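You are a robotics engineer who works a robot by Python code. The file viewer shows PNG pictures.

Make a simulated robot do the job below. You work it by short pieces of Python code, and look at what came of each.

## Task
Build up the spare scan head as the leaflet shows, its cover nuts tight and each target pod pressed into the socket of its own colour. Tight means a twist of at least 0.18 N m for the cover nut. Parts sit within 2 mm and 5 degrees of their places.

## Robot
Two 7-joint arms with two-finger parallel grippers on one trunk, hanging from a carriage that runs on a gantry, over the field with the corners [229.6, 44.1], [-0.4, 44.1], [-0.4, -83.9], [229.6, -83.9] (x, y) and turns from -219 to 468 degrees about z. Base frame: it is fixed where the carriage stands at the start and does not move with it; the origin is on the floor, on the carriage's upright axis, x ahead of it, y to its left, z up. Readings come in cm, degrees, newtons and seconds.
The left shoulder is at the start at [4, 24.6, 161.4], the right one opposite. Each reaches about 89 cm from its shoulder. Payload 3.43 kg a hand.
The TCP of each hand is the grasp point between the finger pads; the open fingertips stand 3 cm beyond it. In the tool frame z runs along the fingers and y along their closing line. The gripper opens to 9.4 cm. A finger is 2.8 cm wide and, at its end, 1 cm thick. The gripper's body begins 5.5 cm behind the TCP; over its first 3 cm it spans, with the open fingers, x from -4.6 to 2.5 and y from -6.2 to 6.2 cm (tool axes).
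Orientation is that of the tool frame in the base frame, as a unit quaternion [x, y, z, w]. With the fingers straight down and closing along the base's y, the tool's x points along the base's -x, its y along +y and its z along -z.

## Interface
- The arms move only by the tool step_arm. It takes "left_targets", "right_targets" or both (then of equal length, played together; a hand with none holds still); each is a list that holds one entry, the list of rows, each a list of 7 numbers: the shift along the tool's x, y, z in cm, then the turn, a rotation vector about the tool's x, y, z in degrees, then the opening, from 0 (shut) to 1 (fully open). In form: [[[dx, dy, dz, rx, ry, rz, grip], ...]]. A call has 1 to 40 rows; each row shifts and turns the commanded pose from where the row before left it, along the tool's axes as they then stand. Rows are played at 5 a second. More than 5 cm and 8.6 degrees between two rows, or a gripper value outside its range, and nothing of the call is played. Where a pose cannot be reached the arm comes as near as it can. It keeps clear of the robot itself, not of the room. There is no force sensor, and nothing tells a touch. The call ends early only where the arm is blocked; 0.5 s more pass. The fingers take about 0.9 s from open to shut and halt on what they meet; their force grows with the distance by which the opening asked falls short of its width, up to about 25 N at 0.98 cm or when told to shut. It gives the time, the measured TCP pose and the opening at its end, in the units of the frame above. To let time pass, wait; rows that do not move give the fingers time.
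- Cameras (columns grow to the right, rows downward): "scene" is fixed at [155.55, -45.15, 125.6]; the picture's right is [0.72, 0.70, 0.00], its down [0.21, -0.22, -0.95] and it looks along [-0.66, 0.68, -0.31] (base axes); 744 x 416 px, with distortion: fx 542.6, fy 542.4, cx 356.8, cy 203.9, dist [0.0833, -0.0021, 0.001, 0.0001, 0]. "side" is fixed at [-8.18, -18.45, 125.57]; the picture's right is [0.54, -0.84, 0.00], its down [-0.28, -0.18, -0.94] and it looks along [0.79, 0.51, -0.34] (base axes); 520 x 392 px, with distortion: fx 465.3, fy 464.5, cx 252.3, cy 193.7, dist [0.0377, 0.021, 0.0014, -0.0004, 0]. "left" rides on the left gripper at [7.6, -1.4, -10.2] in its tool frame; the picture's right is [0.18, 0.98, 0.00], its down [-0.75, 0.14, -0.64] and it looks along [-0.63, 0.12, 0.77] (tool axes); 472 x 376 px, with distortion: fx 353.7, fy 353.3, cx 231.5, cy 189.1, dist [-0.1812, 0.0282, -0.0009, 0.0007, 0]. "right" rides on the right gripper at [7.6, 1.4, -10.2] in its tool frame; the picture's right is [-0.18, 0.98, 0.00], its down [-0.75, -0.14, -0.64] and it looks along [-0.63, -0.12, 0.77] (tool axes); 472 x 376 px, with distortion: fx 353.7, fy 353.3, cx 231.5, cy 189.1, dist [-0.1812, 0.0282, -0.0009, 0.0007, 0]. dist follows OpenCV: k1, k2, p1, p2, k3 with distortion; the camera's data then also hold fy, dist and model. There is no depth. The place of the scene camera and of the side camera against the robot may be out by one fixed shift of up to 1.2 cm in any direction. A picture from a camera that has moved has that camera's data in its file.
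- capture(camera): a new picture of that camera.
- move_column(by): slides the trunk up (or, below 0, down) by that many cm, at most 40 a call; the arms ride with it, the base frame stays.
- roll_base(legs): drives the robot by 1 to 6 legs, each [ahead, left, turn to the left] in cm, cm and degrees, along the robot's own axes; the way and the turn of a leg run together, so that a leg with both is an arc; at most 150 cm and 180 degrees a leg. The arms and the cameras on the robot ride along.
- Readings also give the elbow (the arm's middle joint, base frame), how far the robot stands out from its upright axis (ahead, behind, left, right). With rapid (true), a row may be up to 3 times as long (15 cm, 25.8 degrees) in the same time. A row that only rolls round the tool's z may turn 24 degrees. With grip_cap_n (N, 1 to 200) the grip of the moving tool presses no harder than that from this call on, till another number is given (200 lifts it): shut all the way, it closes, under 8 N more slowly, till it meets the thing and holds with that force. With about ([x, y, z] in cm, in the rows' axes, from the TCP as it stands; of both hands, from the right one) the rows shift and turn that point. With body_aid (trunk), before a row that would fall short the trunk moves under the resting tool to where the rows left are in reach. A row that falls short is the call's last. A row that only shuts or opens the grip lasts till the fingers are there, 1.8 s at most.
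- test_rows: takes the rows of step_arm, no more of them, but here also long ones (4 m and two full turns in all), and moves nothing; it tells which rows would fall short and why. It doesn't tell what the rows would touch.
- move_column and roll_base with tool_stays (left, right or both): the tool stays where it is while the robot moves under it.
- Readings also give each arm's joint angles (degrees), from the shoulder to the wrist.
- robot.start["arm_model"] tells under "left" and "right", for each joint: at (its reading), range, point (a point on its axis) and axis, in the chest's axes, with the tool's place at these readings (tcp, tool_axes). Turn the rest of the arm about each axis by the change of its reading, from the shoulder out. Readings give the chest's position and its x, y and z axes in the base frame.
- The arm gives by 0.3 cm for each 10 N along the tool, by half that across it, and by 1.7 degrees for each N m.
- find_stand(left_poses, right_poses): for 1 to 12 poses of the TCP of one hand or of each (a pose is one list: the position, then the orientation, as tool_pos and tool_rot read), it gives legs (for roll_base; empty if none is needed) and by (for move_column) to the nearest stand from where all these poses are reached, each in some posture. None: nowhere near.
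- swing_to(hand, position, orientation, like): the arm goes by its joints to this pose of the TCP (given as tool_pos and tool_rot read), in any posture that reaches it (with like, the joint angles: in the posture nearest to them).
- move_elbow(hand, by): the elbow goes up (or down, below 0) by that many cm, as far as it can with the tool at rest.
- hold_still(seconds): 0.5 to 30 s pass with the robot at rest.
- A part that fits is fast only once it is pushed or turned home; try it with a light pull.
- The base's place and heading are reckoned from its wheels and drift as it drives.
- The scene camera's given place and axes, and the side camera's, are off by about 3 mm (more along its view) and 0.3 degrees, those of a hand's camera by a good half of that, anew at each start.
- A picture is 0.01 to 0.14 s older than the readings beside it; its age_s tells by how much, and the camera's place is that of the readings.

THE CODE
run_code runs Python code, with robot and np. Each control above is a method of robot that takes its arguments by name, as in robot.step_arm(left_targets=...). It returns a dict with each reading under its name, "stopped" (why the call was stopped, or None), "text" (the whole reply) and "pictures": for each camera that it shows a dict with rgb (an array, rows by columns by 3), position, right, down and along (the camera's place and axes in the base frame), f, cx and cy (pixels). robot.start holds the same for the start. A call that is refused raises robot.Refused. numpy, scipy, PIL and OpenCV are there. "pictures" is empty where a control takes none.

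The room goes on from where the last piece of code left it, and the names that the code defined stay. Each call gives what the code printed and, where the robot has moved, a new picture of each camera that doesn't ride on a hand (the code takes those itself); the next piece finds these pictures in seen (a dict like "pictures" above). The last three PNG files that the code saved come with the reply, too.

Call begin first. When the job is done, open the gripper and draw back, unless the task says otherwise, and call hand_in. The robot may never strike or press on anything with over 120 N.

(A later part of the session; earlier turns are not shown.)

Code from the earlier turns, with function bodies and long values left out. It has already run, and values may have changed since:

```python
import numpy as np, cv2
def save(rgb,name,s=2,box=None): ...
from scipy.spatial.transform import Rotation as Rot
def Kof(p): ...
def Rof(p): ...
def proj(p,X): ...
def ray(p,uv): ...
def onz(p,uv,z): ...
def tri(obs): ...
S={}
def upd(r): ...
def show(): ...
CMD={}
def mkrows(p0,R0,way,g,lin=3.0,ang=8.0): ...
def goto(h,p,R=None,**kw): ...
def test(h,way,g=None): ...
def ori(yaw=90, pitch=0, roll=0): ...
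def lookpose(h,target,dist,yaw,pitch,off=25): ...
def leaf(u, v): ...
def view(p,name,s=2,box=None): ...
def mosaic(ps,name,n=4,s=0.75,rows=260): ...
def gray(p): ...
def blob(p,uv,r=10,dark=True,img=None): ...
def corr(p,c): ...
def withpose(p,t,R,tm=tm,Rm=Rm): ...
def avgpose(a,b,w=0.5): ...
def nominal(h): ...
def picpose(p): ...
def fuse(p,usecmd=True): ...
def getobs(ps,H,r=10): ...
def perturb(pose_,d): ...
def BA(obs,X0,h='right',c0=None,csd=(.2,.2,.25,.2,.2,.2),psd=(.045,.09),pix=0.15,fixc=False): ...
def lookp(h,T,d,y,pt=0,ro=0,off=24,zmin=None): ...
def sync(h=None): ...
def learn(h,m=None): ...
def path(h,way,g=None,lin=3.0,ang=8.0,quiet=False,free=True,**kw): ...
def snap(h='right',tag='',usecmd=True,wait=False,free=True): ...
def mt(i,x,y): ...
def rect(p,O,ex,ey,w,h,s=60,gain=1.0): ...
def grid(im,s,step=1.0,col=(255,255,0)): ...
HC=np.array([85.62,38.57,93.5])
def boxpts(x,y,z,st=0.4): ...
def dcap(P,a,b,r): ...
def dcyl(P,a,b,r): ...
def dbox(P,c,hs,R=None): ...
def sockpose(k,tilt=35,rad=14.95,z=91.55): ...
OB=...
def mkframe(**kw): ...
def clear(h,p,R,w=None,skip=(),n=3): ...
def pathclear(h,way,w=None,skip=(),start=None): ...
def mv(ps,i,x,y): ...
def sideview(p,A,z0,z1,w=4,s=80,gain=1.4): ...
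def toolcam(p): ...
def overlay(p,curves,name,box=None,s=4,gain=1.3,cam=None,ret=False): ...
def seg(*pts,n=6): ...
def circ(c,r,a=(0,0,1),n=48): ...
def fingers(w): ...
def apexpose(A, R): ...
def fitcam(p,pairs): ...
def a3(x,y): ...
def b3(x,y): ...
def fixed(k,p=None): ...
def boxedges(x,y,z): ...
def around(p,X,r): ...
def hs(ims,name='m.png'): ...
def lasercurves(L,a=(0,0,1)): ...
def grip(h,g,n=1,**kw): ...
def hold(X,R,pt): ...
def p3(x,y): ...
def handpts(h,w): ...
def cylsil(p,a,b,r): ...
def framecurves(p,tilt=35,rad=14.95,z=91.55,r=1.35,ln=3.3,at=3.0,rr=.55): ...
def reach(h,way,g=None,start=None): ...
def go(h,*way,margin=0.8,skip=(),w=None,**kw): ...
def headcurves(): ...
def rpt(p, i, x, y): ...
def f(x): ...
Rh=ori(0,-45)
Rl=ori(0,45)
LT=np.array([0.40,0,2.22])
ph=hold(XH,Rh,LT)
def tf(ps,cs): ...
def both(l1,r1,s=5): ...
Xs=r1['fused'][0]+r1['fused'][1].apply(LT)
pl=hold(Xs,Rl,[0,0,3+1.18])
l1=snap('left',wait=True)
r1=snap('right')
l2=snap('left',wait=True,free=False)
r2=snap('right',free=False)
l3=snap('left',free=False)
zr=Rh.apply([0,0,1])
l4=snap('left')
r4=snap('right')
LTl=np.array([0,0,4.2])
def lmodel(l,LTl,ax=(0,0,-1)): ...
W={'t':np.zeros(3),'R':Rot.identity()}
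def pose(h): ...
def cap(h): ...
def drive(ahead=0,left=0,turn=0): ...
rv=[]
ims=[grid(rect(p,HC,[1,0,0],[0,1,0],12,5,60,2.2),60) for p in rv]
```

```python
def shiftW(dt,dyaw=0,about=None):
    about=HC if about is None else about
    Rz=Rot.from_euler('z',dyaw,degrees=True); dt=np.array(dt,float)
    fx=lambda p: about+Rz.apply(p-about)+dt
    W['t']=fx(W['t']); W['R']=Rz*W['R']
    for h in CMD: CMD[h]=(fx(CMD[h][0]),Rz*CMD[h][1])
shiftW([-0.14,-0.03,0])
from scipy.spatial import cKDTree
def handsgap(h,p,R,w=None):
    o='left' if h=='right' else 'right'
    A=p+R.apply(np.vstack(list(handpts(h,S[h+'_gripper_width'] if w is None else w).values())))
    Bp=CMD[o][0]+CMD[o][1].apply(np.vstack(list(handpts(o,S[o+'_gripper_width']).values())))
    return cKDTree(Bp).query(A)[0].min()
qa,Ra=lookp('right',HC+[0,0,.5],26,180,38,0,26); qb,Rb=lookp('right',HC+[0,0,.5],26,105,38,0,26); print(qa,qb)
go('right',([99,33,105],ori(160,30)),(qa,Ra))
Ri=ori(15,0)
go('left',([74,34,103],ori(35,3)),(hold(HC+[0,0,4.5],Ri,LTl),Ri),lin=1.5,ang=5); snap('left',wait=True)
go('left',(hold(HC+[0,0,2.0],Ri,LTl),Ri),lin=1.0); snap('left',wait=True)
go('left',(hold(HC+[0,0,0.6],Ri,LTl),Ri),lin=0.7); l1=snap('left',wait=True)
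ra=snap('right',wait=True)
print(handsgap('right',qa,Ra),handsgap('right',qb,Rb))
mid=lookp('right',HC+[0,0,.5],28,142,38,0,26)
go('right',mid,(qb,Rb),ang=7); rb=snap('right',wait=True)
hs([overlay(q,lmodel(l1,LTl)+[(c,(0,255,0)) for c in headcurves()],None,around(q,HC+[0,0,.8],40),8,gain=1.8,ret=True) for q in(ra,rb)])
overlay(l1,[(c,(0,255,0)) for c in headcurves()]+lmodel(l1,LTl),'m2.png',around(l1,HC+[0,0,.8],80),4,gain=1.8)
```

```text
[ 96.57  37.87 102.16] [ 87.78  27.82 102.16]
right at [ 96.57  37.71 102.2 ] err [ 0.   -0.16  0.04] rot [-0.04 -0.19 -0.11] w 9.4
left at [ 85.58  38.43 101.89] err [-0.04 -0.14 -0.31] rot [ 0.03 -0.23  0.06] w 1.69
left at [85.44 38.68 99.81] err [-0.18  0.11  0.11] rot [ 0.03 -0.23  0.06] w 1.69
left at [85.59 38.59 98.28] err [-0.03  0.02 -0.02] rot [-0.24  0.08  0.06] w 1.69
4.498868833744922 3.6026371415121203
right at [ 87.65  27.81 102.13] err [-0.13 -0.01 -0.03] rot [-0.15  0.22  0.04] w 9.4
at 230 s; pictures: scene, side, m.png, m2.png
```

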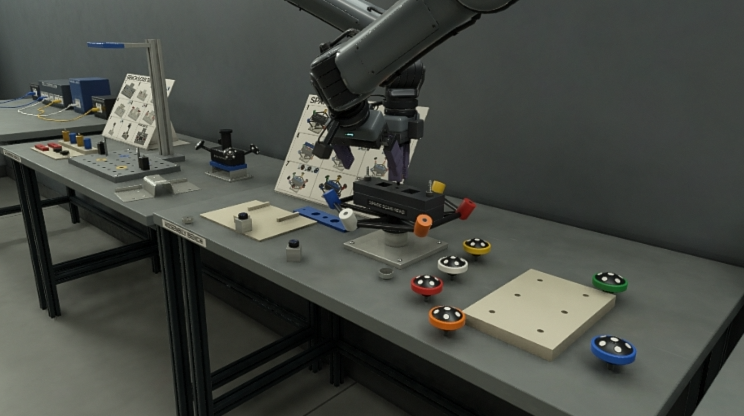

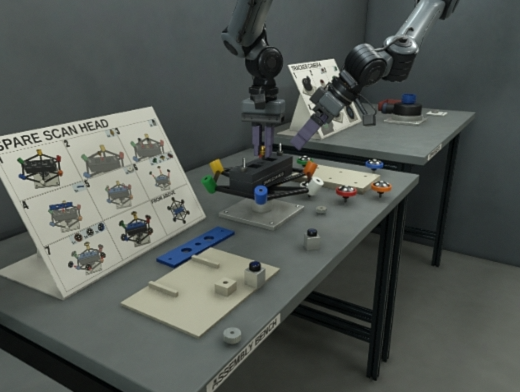

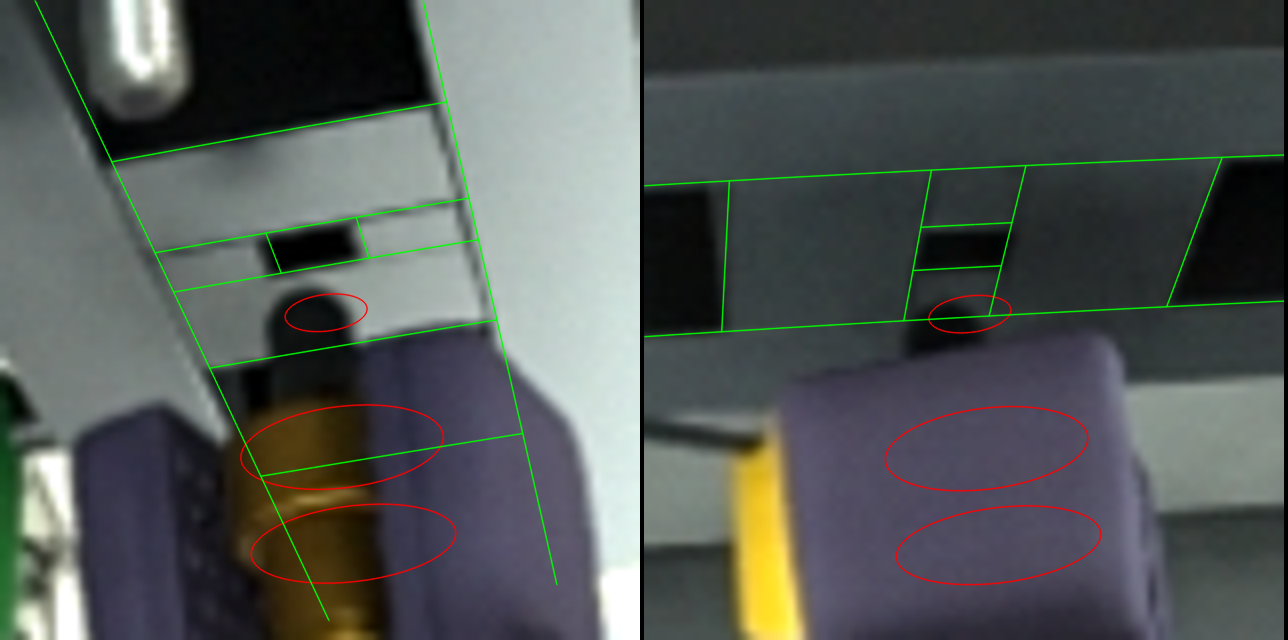

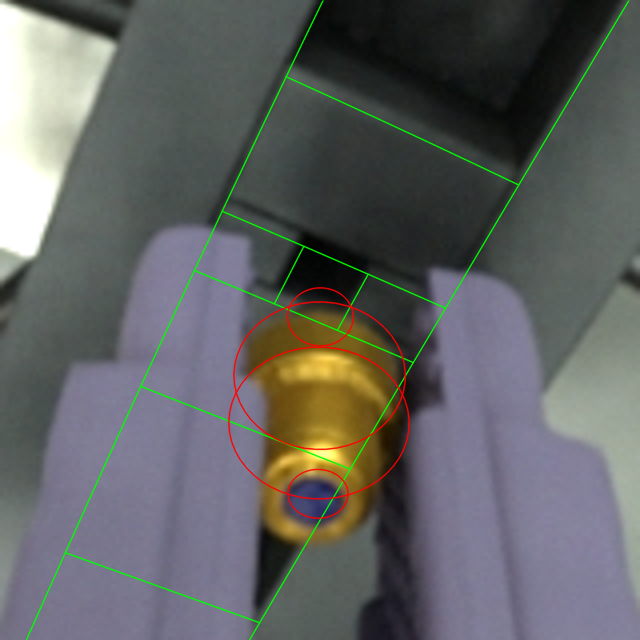

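```python
def zp(p,X,r,s,x,y,col=0):  # pixel of a zoomed crop -> image pixel
    b=around(p,X,r); x=x-col*(int(2*r*s)+4)
    return np.array([(x+.5)/s-.5+b[0],(y+.5)/s-.5+b[1]])
def rel(p,Xref,uref,upart): return (p,upart-(uref-proj(p,Xref)[0]))
C=HC+[0,0,.8]
o=[rel(ra,HC,zp(ra,C,40,8,309,245),zp(ra,C,40,8,309,313)),rel(rb,HC,zp(rb,C,40,8,961,248,1),zp(rb,C,40,8,946,322,1))]
X,e=tri(o); print(X-HC,e)
dxy=np.r_[(X-HC)[:2],0]
go('left',(CMD['left'][0]-dxy+[0,0,-0.25],Ri),lin=0.5,free=False,margin=0.3)
rb=snap('right',wait=True); l1=snap('left',free=False)
go('right',mid,(qa,Ra),ang=7); ra=snap('right',wait=True)
def axisline(X,a=(0,0,1),l=2.5): return (seg(np.array(X),np.array(X)+l*np.array(a)),(255,255,0))
hs([overlay(q,[axisline(HC)]+[(c,(0,255,0)) for c in headcurves()[-6:-4]+headcurves()[:2]],None,around(q,C,30),11,gain=2.2,ret=True) for q in(ra,rb)])
```

```text
[0.2  0.04 0.74] [[0.1, -0.4], [0.2, 0.4]]
left at [85.45 38.51 98.06] err [ 0.03 -0.02 -0.  ] rot [-0.24  0.08  0.06] w 1.69
right at [ 96.54  37.99 102.09] err [-0.03  0.12 -0.07] rot [ 0.11  0.17 -0.04] w 9.4
at 234 s; pictures: scene, side, m.png
```

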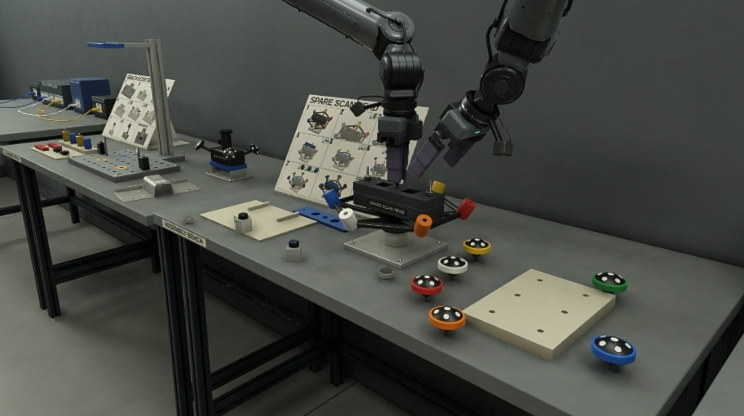

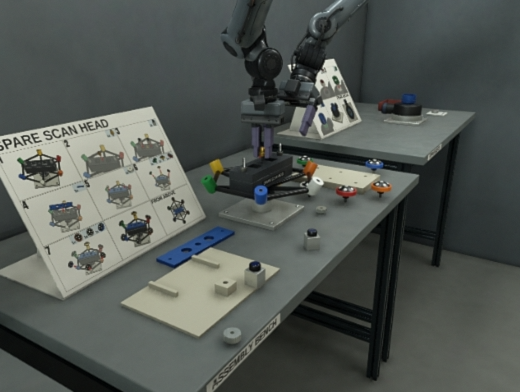

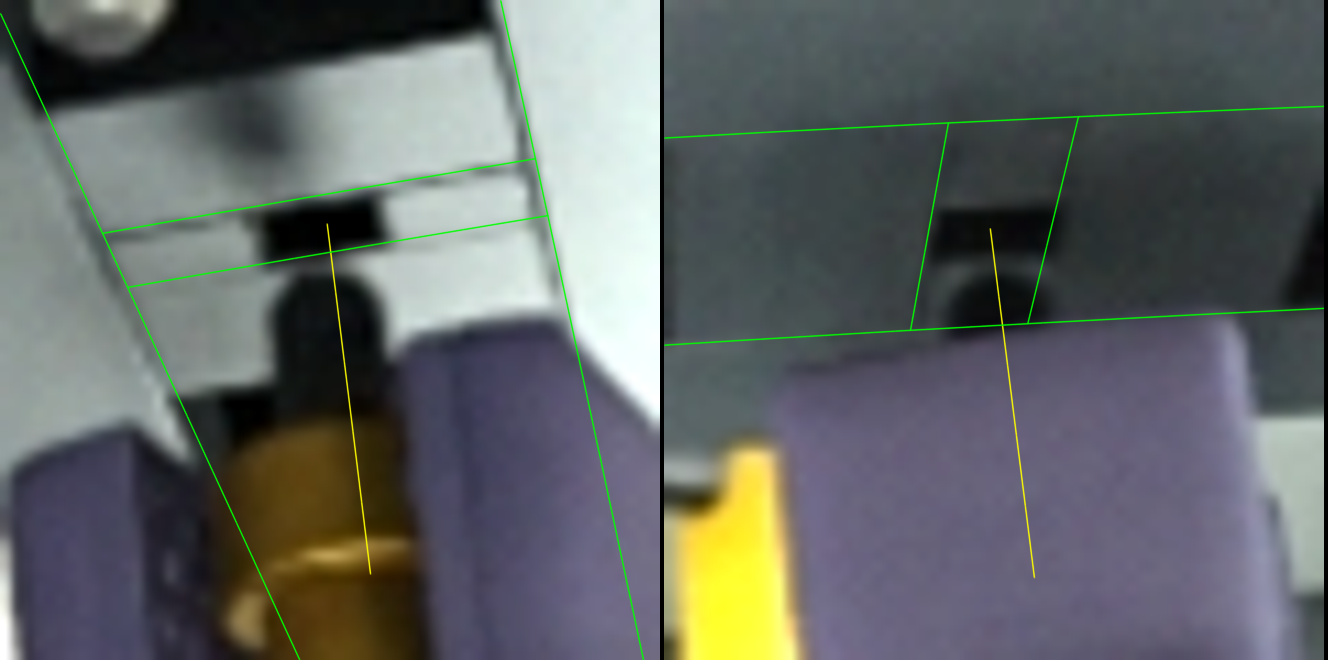

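```python
def nudge(h,dv,lin=0.25,R=None,**kw):
    return path(h,[(CMD[h][0]+np.array(dv,float),CMD[h][1] if R is None else R)],lin=lin,free=False,**kw)
nudge('left',[-0.05,-0.035,0])
ps=[]
for dz in(0.55,0.4,0.4):
    nudge('left',[0,0,-dz],lin=0.2); ps.append(snap('right',free=False))
hs([overlay(q,[axisline(HC)],None,around(q,C,30),7.5,gain=2.2,ret=True) for q in ps])
```

```text
left at [85.31 38.48 98.05] err [-0.06 -0.02 -0.01] rot [-0.24  0.08  0.06] w 1.69
left at [85.26 38.7  97.53] err [-0.11  0.2   0.02] rot [-0.24  0.08  0.06] w 1.69
left at [85.37 38.58 97.29] err [-0.    0.08  0.18] rot [-0.24  0.08  0.06] w 1.69
left at [85.35 38.82 96.81] err [-0.02  0.32  0.1 ] rot [-0.36  0.07  0.06] w 1.69
at 237 s; pictures: scene, side, m.png
```

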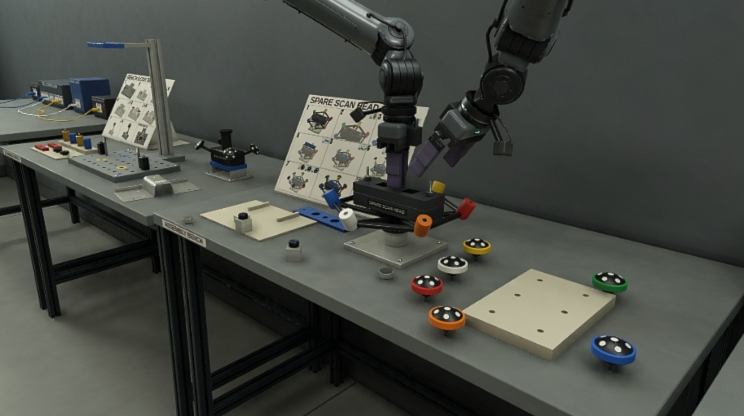

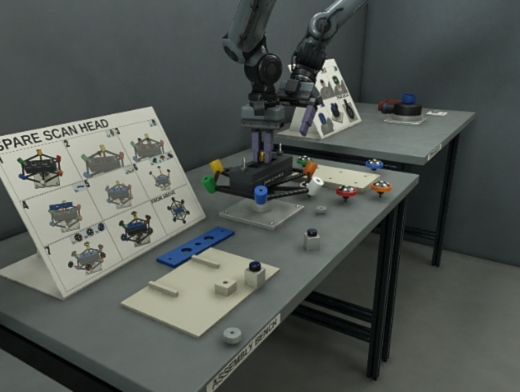

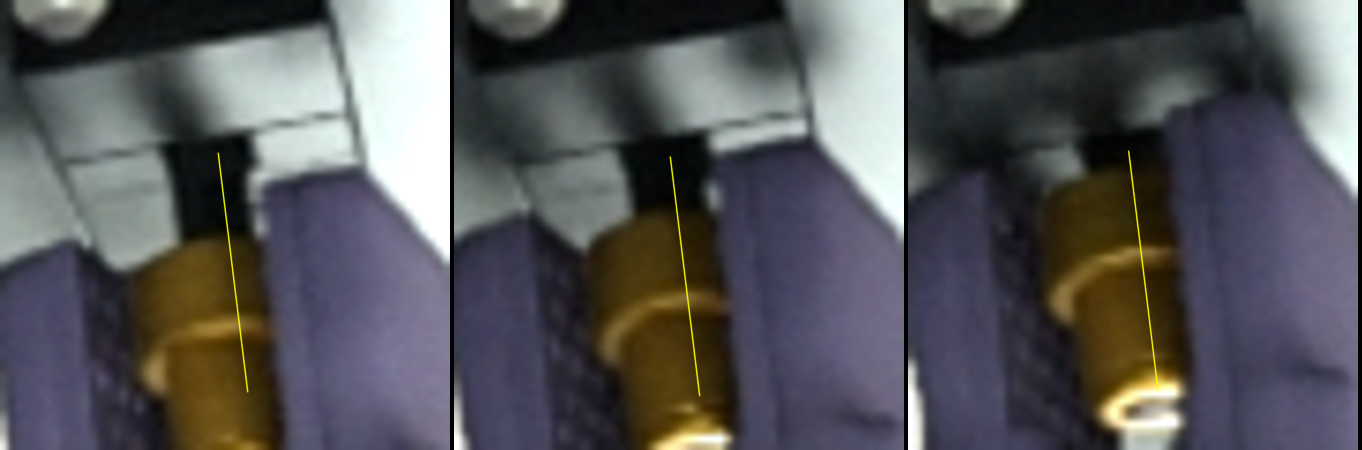

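```python
nudge('left',[0,0,-0.3],lin=0.15); a=snap('right',free=False)
grip('left',0.3,2); b=snap('right',free=False)
nudge('left',[0,0,3.2],lin=1.0); c=snap('right',wait=True)
Lseat=HC-[0,0,1.38]
hs([overlay(q,lasercurves(Lseat),None,around(q,C,30),7.5,gain=2.0,ret=True) for q in (a,b,c)])
```

```text
left at [85.29 38.51 96.65] err [-0.08  0.01  0.24] rot [-0.36  0.07  0.06] w 1.69
left width 2.78 [0.05 0.08 0.14]
left at [85.3  38.57 99.56] err [-0.07  0.07 -0.05] rot [0.3  0.39 0.06] w 2.77
at 240 s; pictures: scene, side, m.png
```

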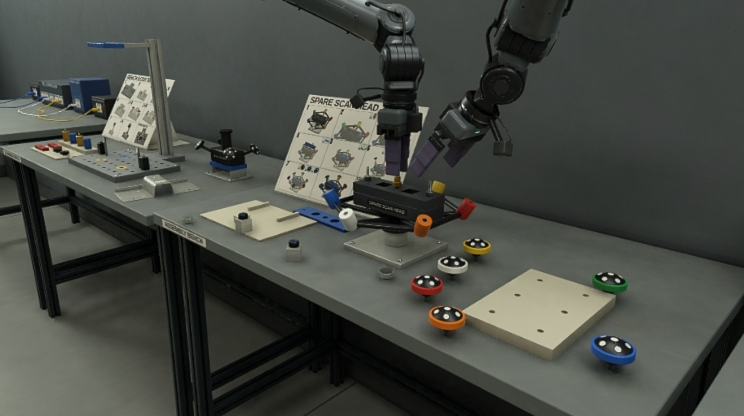

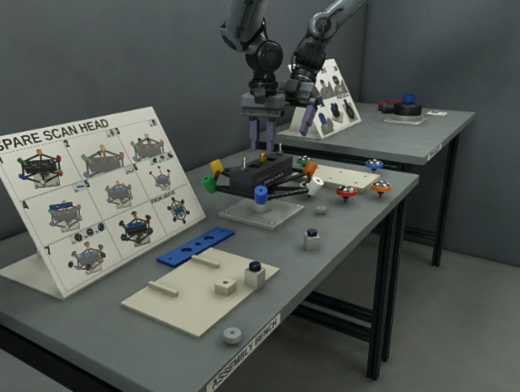

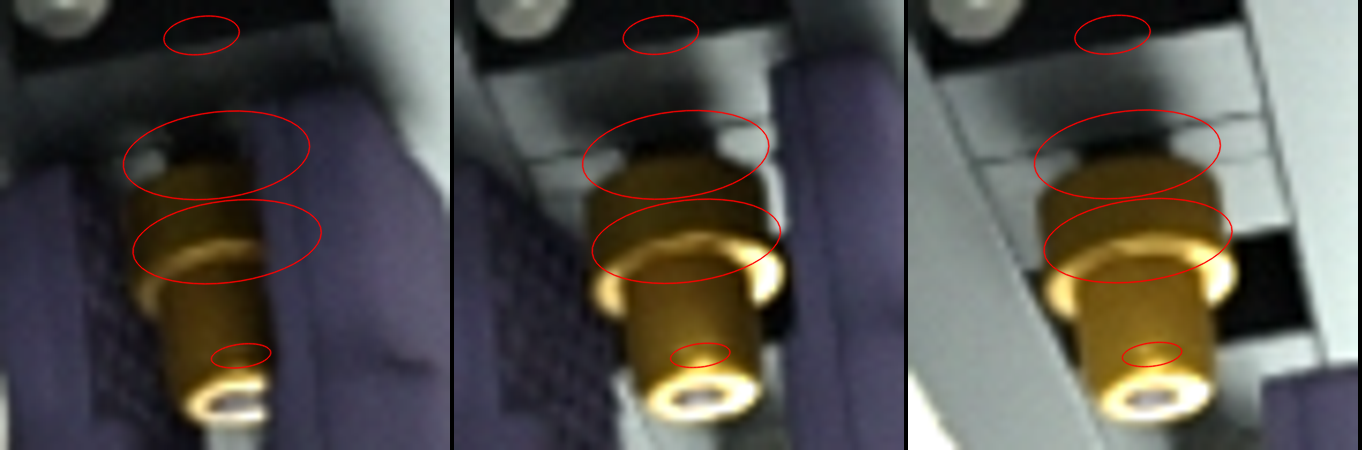

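```python
nudge('left',[0.15,0,0.3],lin=1.0); grip('left',0.0,2,grip_cap_n=200)
ps=[]
for dz in(0.9,0.3,0.3,0.3):
    nudge('left',[0,0,-dz],lin=0.2); ps.append(snap('right',free=False))
hs([overlay(q,lasercurves(Lseat),None,around(q,C,30),5.8,gain=2.0,ret=True) for q in ps])
print(CMD['left'][0])
```

```text
left at [85.33 38.6  99.96] err [-0.19  0.1   0.05] rot [0.18 0.37 0.06] w 2.77
left width 0.01 [-0.16  0.09  0.05]
left at [85.33 38.62 99.05] err [-0.19  0.12  0.04] rot [0.17 0.48 0.17] w 0.01
left at [85.52 38.75 98.98] err [-0.    0.25  0.27] rot [0.18 0.37 0.06] w 0.01
left at [85.37 38.58 98.64] err [-0.15  0.08  0.23] rot [-0.07  0.57 -0.07] w 0.01
left at [85.42 38.63 98.59] err [-0.1   0.13  0.48] rot [-0.07  0.57 -0.07] w 0.01
[85.52 38.5  98.11]
at 245 s; pictures: scene, side, m.png
```

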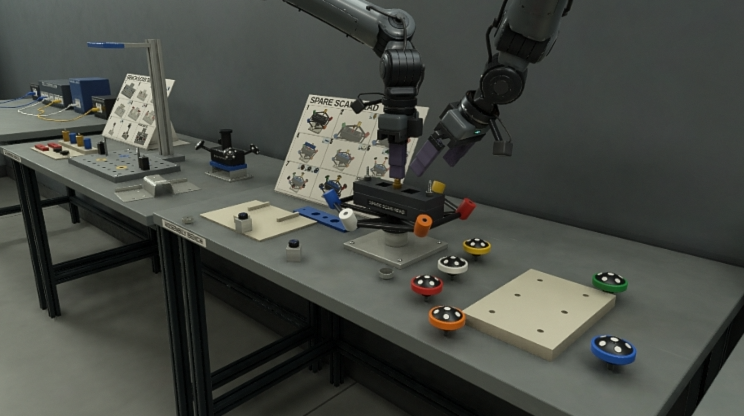

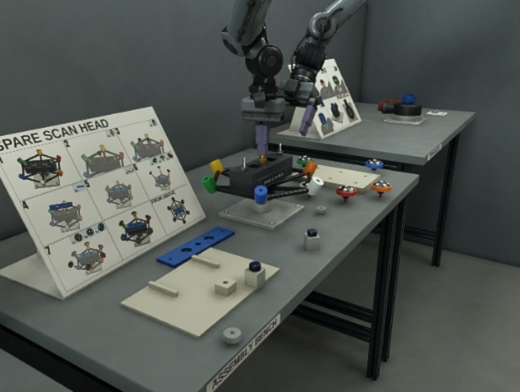

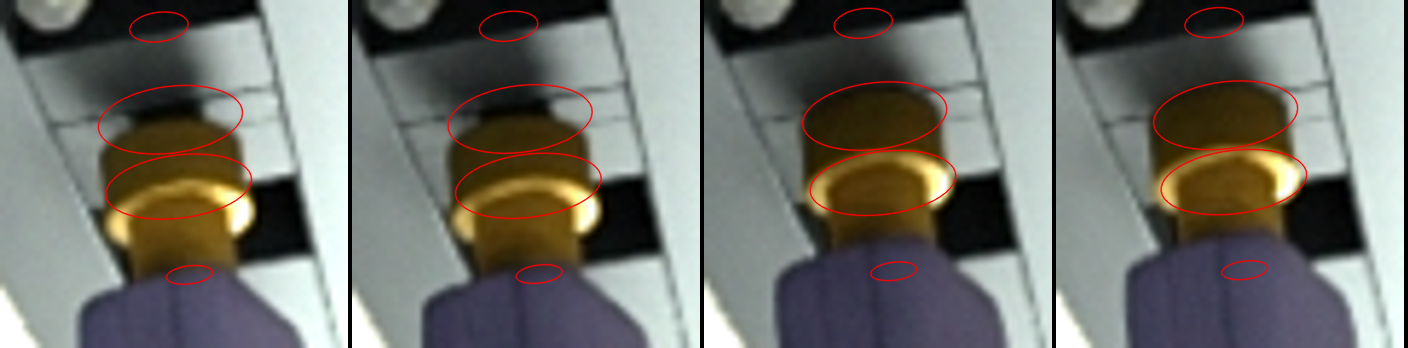

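```python
nudge('left',[0,0,4],lin=1.0); a=snap('right',wait=True)
overlay(a,lasercurves(Lseat),'m2.png',around(a,C,30),8,gain=2.0)
OB['laser']=('cyl',HC,HC+[0,0,2.1],0.9)
go('left',([70,32,103],ori(40,0)),g=1.0)
cv2s=[]
for y,pt in [(45,0),(90,10),(0,10)]:
    q,R=lookp('left',(54.7,21.2,83),23,y,pt,0,24,zmin=90); go('left',(q,R),ang=7); cv2s.append(snap('left',wait=True))
go('right',([96,28,104],ori(150,20)),([82,17,101],ori(132,5)))
cv1s=[]
for y,pt in [(132,0),(180,10)]:
    q,R=lookp('right',(74.87,19.33,83),23,y,pt,0,24,zmin=90); go('right',(q,R),ang=7); cv1s.append(snap('right',wait=True))
mosaic(cv2s+cv1s,'m.png',2,1.6)
```

```text
left at [ 85.26  38.67 102.16] err [-0.26  0.17  0.05] rot [0.05 0.47 0.06] w 0.01
left at [ 69.9   32.36 103.05] err [-0.1   0.36  0.05] rot [ 0.15 -0.07  0.13] w 9.35
left at [53.77 19.71 93.96] err [-0.03 -0.14  0.15] rot [-0.13  0.32  0.18] w 9.35
left at [54.91 17.76 93.4 ] err [-0.11  0.01  0.03] rot [-0.18  0.1  -0.24] w 9.35
left at [51.09 20.96 93.24] err [-0.16  0.08 -0.13] rot [0.1  0.13 0.12] w 9.35
right at [ 81.97  16.94 101.  ] err [-0.03 -0.06  0.  ] rot [ 0.2 -0.2  0.3] w 9.4
right at [75.68 17.97 93.81] err [-0.02  0.04 -0.  ] rot [-0.14 -0.31  0.35] w 9.4
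right at [78.14 18.98 93.16] err [-0.18 -0.03 -0.21] rot [-0.1  -0.13  0.12] w 9.4
at 265 s; pictures: scene, side, m2.png, m.png
```

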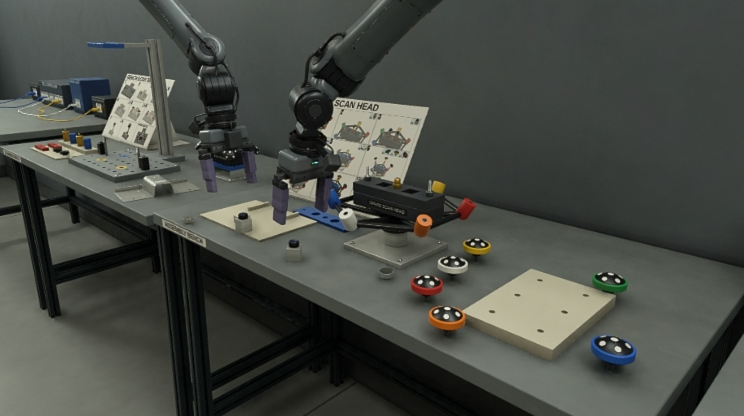

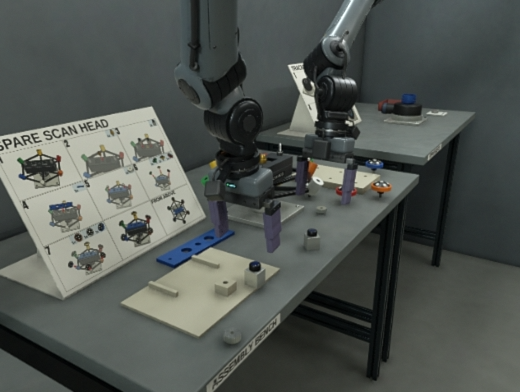

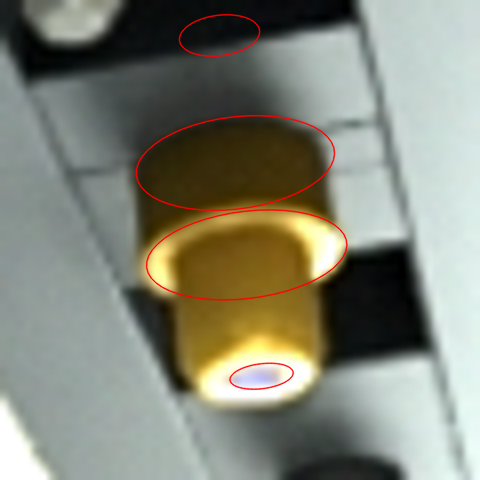

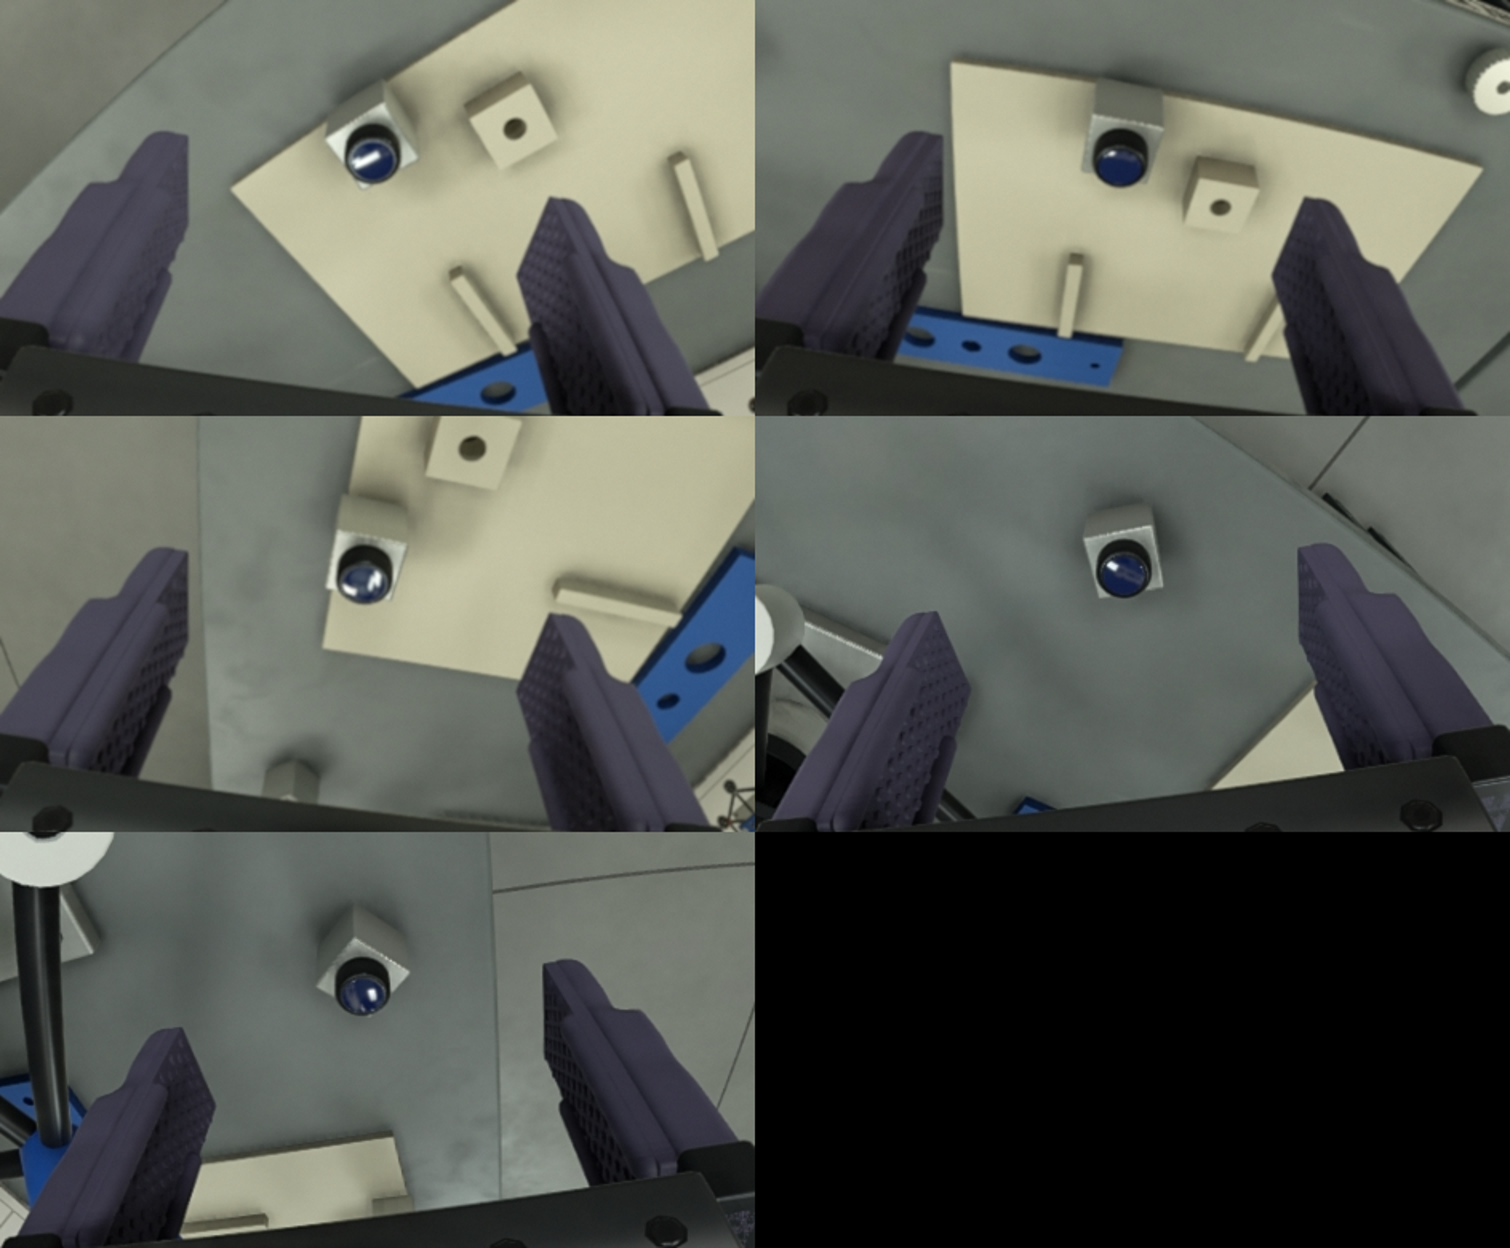

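```python
def cubecurves(c,R,hw=1.33,hh=3.1):
    cs=boxedges((-hw,hw),(-hw,hw),(0,hh))+[circ((0,0,4.08),0.9),circ((0,0,hh),1.03)]
    return [np.array(c,float)+R.apply(x) for x in cs]
Rz=lambda a: Rot.from_euler('z',a,degrees=True)
ps=cv2s+cv1s
k=[tri([mv(ps,0,*u),mv(ps,1,*v),mv(ps,2,*w)])[0] for u,v,w in [((384,105),(1162,126),(333,529)),((417,158),(1152,175),(406,540)),((362,189),(1083,166),(396,594)),((327,136),(1090,116),(326,585))]]
k=np.array(k); print(k,k.mean(0))
C2=np.r_[k.mean(0)[:2],k[:,2].mean()-3.1]; C1=np.array([74.87,19.33,80.0])
hs([overlay(q,cubecurves(C2,Rz(0)),None,around(q,C2+[0,0,2.5],45),5,ret=True) for q in cv2s],'m.png')
hs([overlay(q,cubecurves(C1,Rz(42.3)),None,around(q,C1+[0,0,2.5],45),6,ret=True) for q in cv1s],'m2.png')
```

```text
[[53.27 19.84 83.4 ]
 [53.29 22.49 83.18]
 [56.07 22.67 82.89]
 [55.92 19.86 83.3 ]] [54.64 21.21 83.19]
at 265 s; pictures: m.png, m2.png
```

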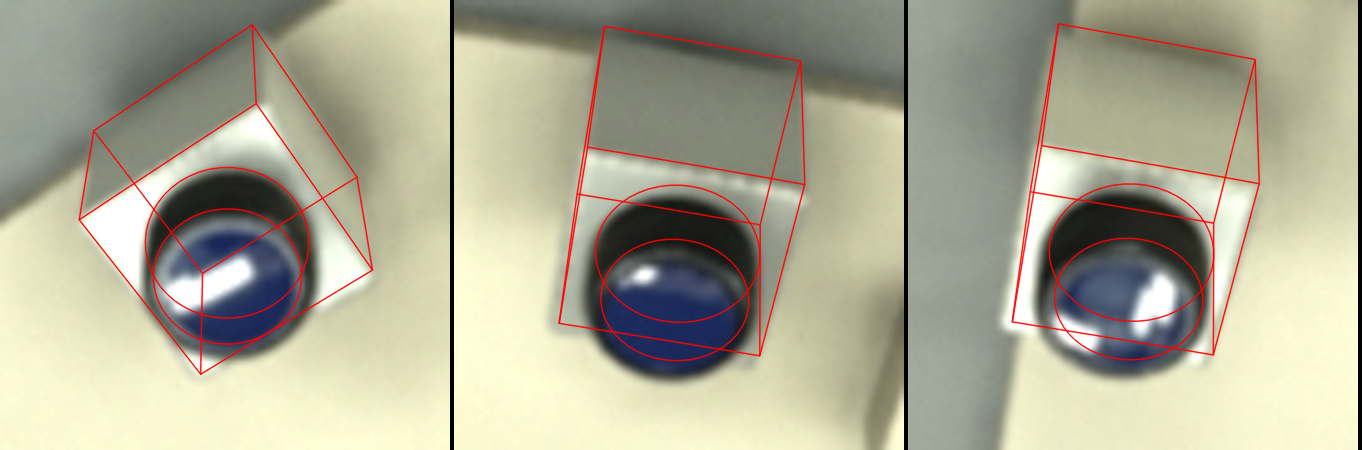

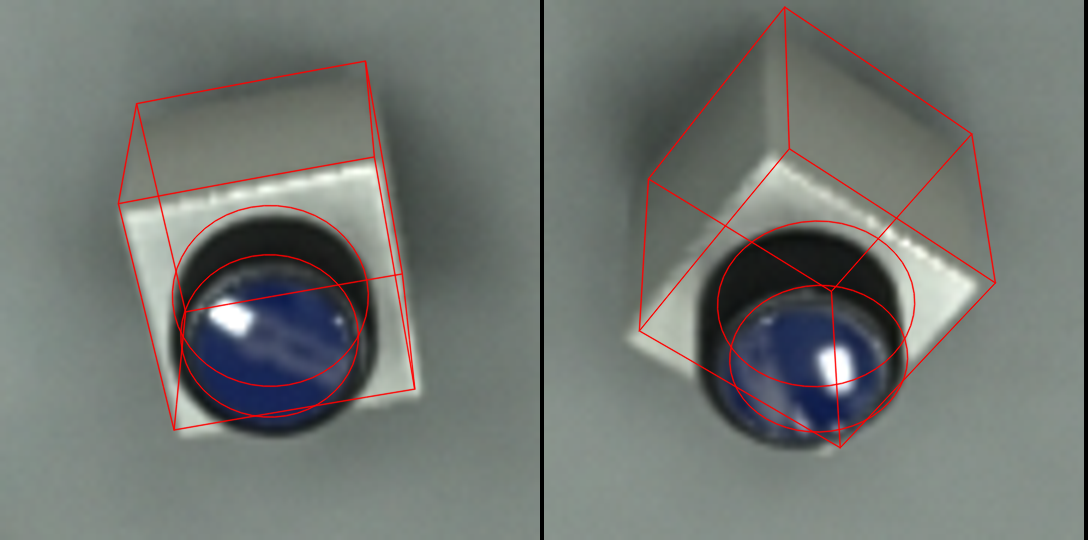

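```python
go('left',([55,26,101],ori(45,10)))
C1=np.array([74.85,19.44,80.0]); Rg=ori(132.3,0)
go('right',(C1+[0,0,10],Rg),g=0.47); snap(wait=True)
go('right',(C1+[0,0,4.8],Rg),lin=1.5,skip=('cam1','cam1lens')); a=snap(wait=True)
CT=a['fused'][1].inv().apply(C1-a['fused'][0]); print(CT)
overlay(a,cubecurves(C1,Rz(42.3)),'m.png',around(a,C1+[0,0,2.5],90),4)
```

```text
left at [ 54.73  25.9  101.02] err [-0.27 -0.1   0.02] rot [0.09 0.22 0.22] w 9.35
right at [74.89 19.42 90.08] err [ 0.04 -0.02  0.08] rot [-0.21  0.09 -0.35] w 5.47
right at [75.02 19.51 84.89] err [0.17 0.07 0.09] rot [-0.26 -0.01  0.05] w 4.45
[-0.08  0.09  4.84]
at 271 s; pictures: scene, side, m.png
```

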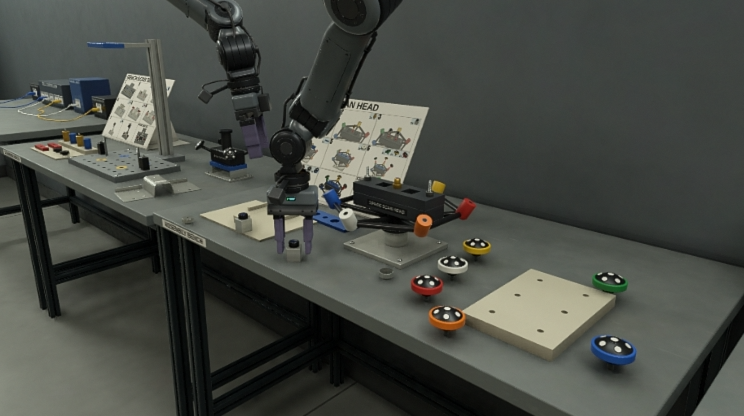

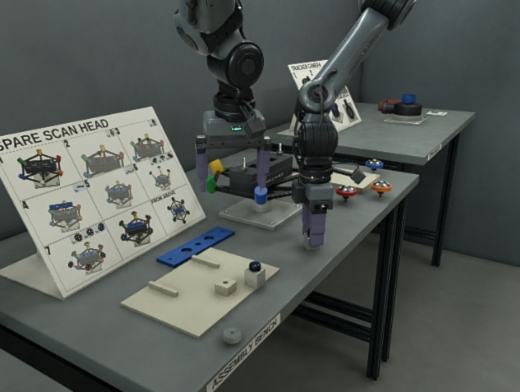

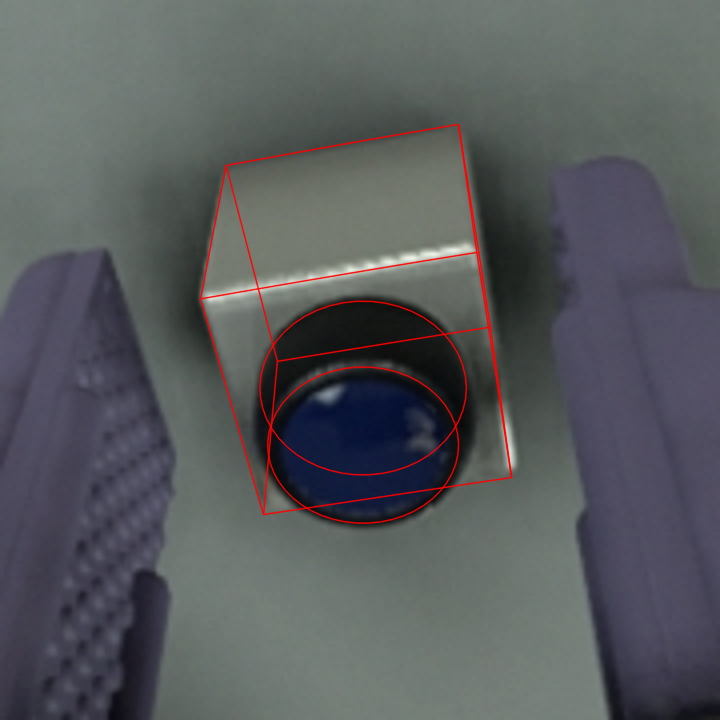

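```python
grip('right',0.0,2,grip_cap_n=7); grip('right',0.0,1,grip_cap_n=18); b=snap(free=False)
OB.pop('cam1'); OB.pop('cam1lens')
go('right',(C1+[0,0,5.8],Rg),lin=0.7); upd(robot.hold_still(seconds=1.5)); c=snap()
df=np.abs(b['rgb'][60:170,190:290].astype(float)-c['rgb'][60:170,190:290]).mean(); print('diff',df,S['right_gripper_width'])
CT=np.array([-0.03,0,4.84]); Rflip=Rot.from_euler('x',180,degrees=True)
PR=HC+[3.57,0,0]; PL=HC-[3.57,0,0]
Ri=ori(180,0)
go('right',([76,19,103.5],Rg),([84,28,103.5],ori(160,0)),(hold(PR+[0,0,5],Ri,CT),Ri),lin=2,ang=6); snap(wait=True)
ql,Rl=lookp('left',PR+[0,0,.5],26,80,35,0,26); print(ql,handsgap('left',ql,Rl))
go('right',(hold(PR+[0,0,2.5],Ri,CT),Ri),lin=1.2); snap(wait=True)
go('right',(hold(PR+[0,0,0.5],Ri,CT),Ri),lin=0.8,margin=0.3); r1=snap(wait=True)
print(handsgap('left',ql,Rl))
go('left',([72,24,103],ori(70,30)),(ql,Rl),ang=7); l1=snap('left',wait=True)
def held(r,CT): return tf(r['fused'],cubecurves(CT,Rflip))
G=lambda cs:[(c,(0,255,0)) for c in cs]
hs([overlay(r1,held(r1,CT)+G(headcurves()),None,around(r1,PR+[0,0,1.2],70),5,gain=1.6,ret=True),overlay(l1,held(r1,CT)+G(headcurves()),None,around(l1,PR+[0,0,1],40),8.7,gain=1.6,ret=True)])
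```

```text
right width 2.75 [0.13 0.09 0.09]
right width 2.76 [0.13 0.09 0.09]
right at [74.89 19.46 85.93] err [0.04 0.02 0.13] rot [-0.15 -0.06  0.05] w 2.76
diff 6.098090909090909 2.76
right at [ 89.37  38.65 103.22] err [ 0.15  0.08 -0.12] rot [-0.23  0.11 -0.11] w 2.76
[ 88.05  28.1  102.72] 3.7310237959801813
right at [ 89.1   38.74 100.82] err [-0.12  0.17 -0.02] rot [-0.11  0.   -0.23] w 2.76
right at [89.22 38.39 98.63] err [ 0.   -0.18 -0.21] rot [0.11 0.34 0.34] w 2.76
3.6941394603127207
left at [ 87.98  28.11 102.71] err [-0.07  0.01 -0.01] rot [-0.06  0.02 -0.03] w 9.35
at 288 s; pictures: scene, side, m.png
```

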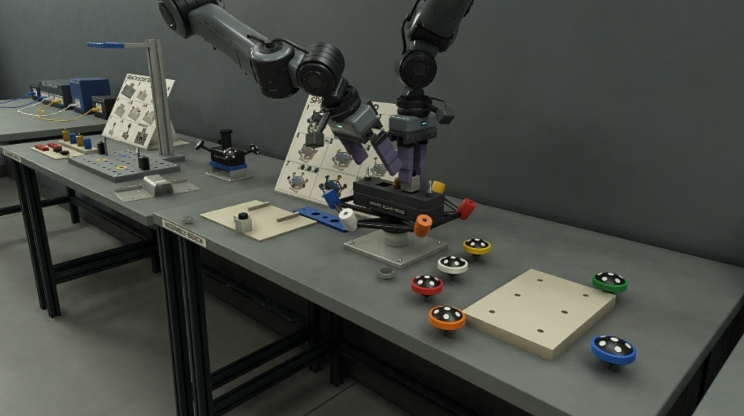

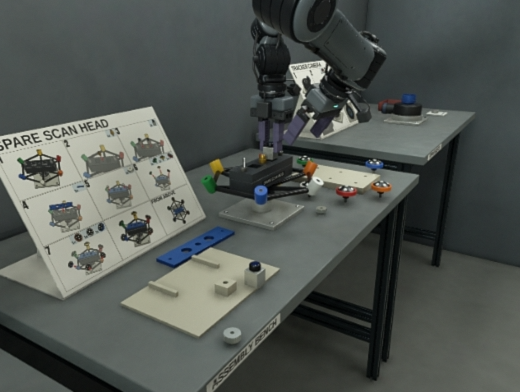

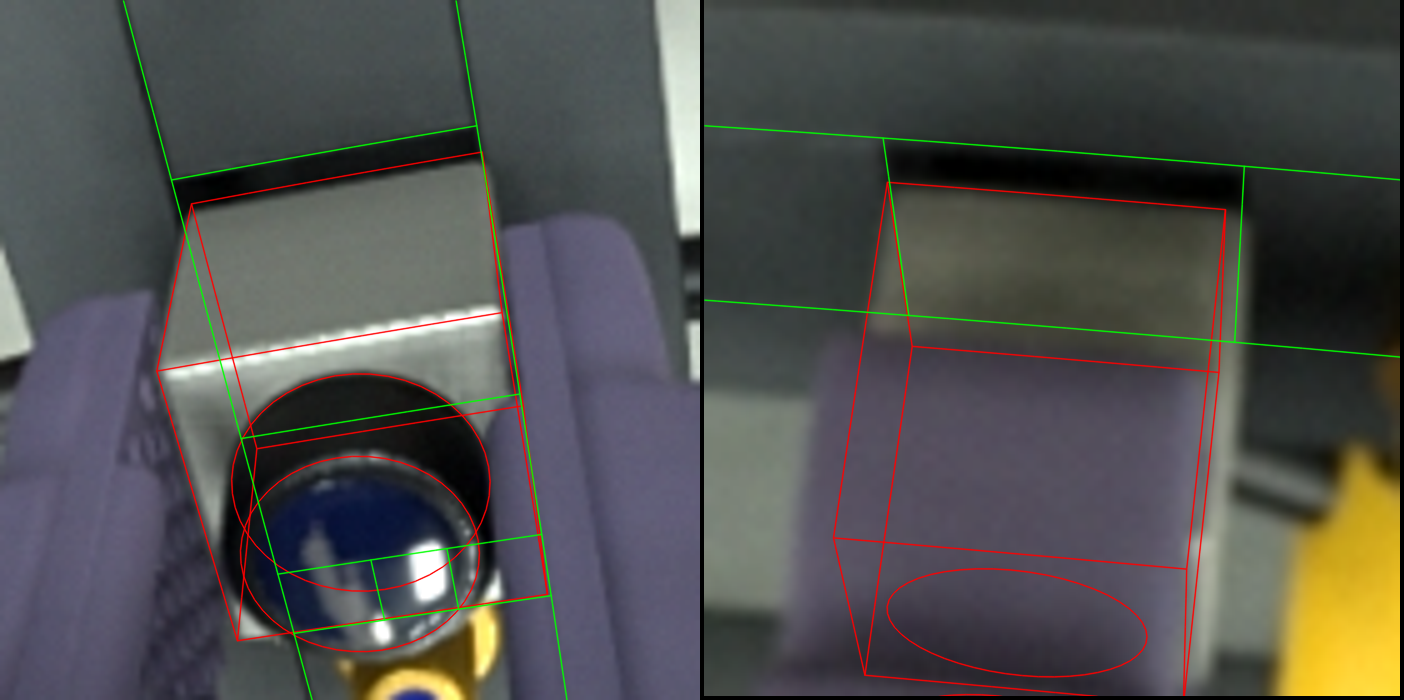

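```python
def cubecurves(c,R,hw=1.39,hh=3.1):
    cs=boxedges((-hw,hw),(-hw,hw),(0,hh))+[circ((0,0,4.08),0.9),circ((0,0,hh),1.03)]
    return [np.array(c,float)+R.apply(x) for x in cs]
CT=np.array([-0.08,0,4.84])
nudge('right',[0.09,0.13,-0.15],R=Rz(-0.3)*CMD['right'][1])
def look2(h,X,r1_=45,r2_=28,gain=1.8,cs=None):
    o='left' if h=='right' else 'right'
    a=snap(h,wait=True,free=False); b=snap(o,free=False)
    cs=G(headcurves()) if cs is None else cs
    hs([overlay(a,cs,None,around(a,X,r1_),350/r1_,gain=gain,ret=True),overlay(b,cs,None,around(b,X,r2_),350/r2_,gain=gain,ret=True)])
    print('fused',a['fused'][0])
    return a,b
r1,l1=look2('right',PR+[0.8,-0.5,0.3],50,32,cs=[])
```

```text
right at [89.05 38.61 98.59] err [-0.27 -0.05 -0.07] rot [-0.03  0.13 -0.13] w 2.76
fused [89.07 38.61 98.64]
at 289 s; pictures: scene, side, m.png
```

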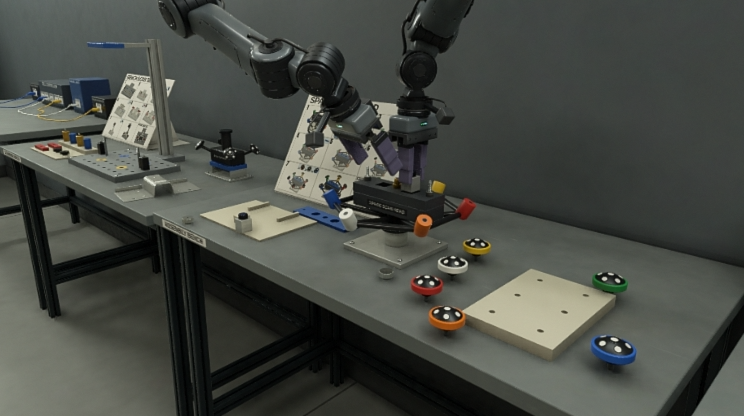

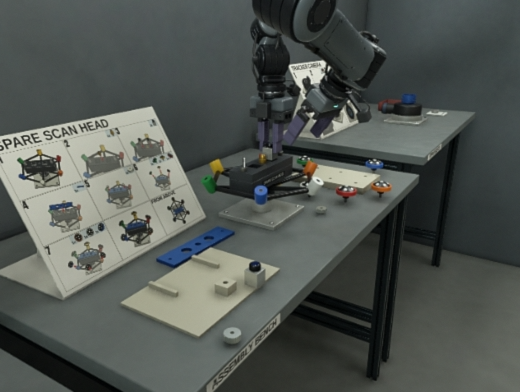

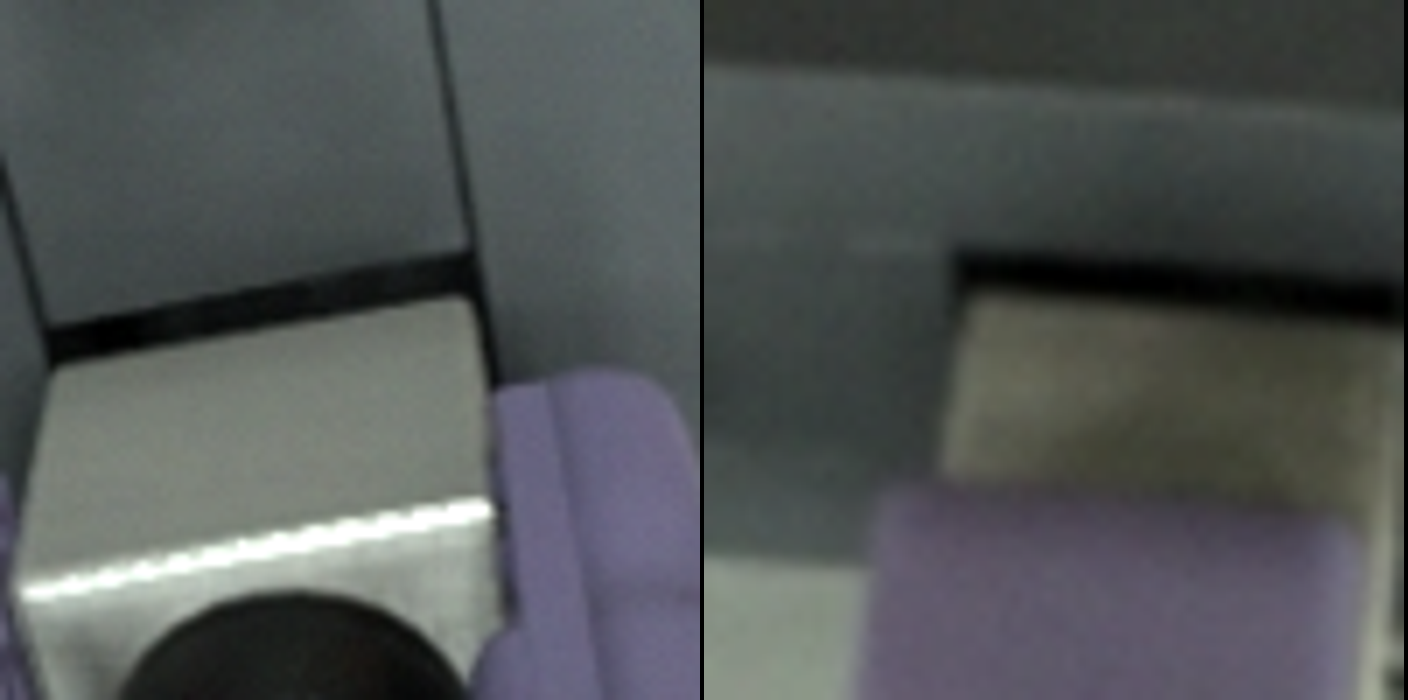

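```python
nudge('right',[0.1,0,-0.15])
r1,l1=look2('right',PR+[0.3,-0.5,0.3],50,36,cs=[])
```

```text
right at [89.35 38.63 98.53] err [-0.07 -0.03  0.02] rot [ 0.08  0.01 -0.13] w 2.76
fused [89.32 38.54 98.51]
at 289 s; pictures: scene, side, m.png
```

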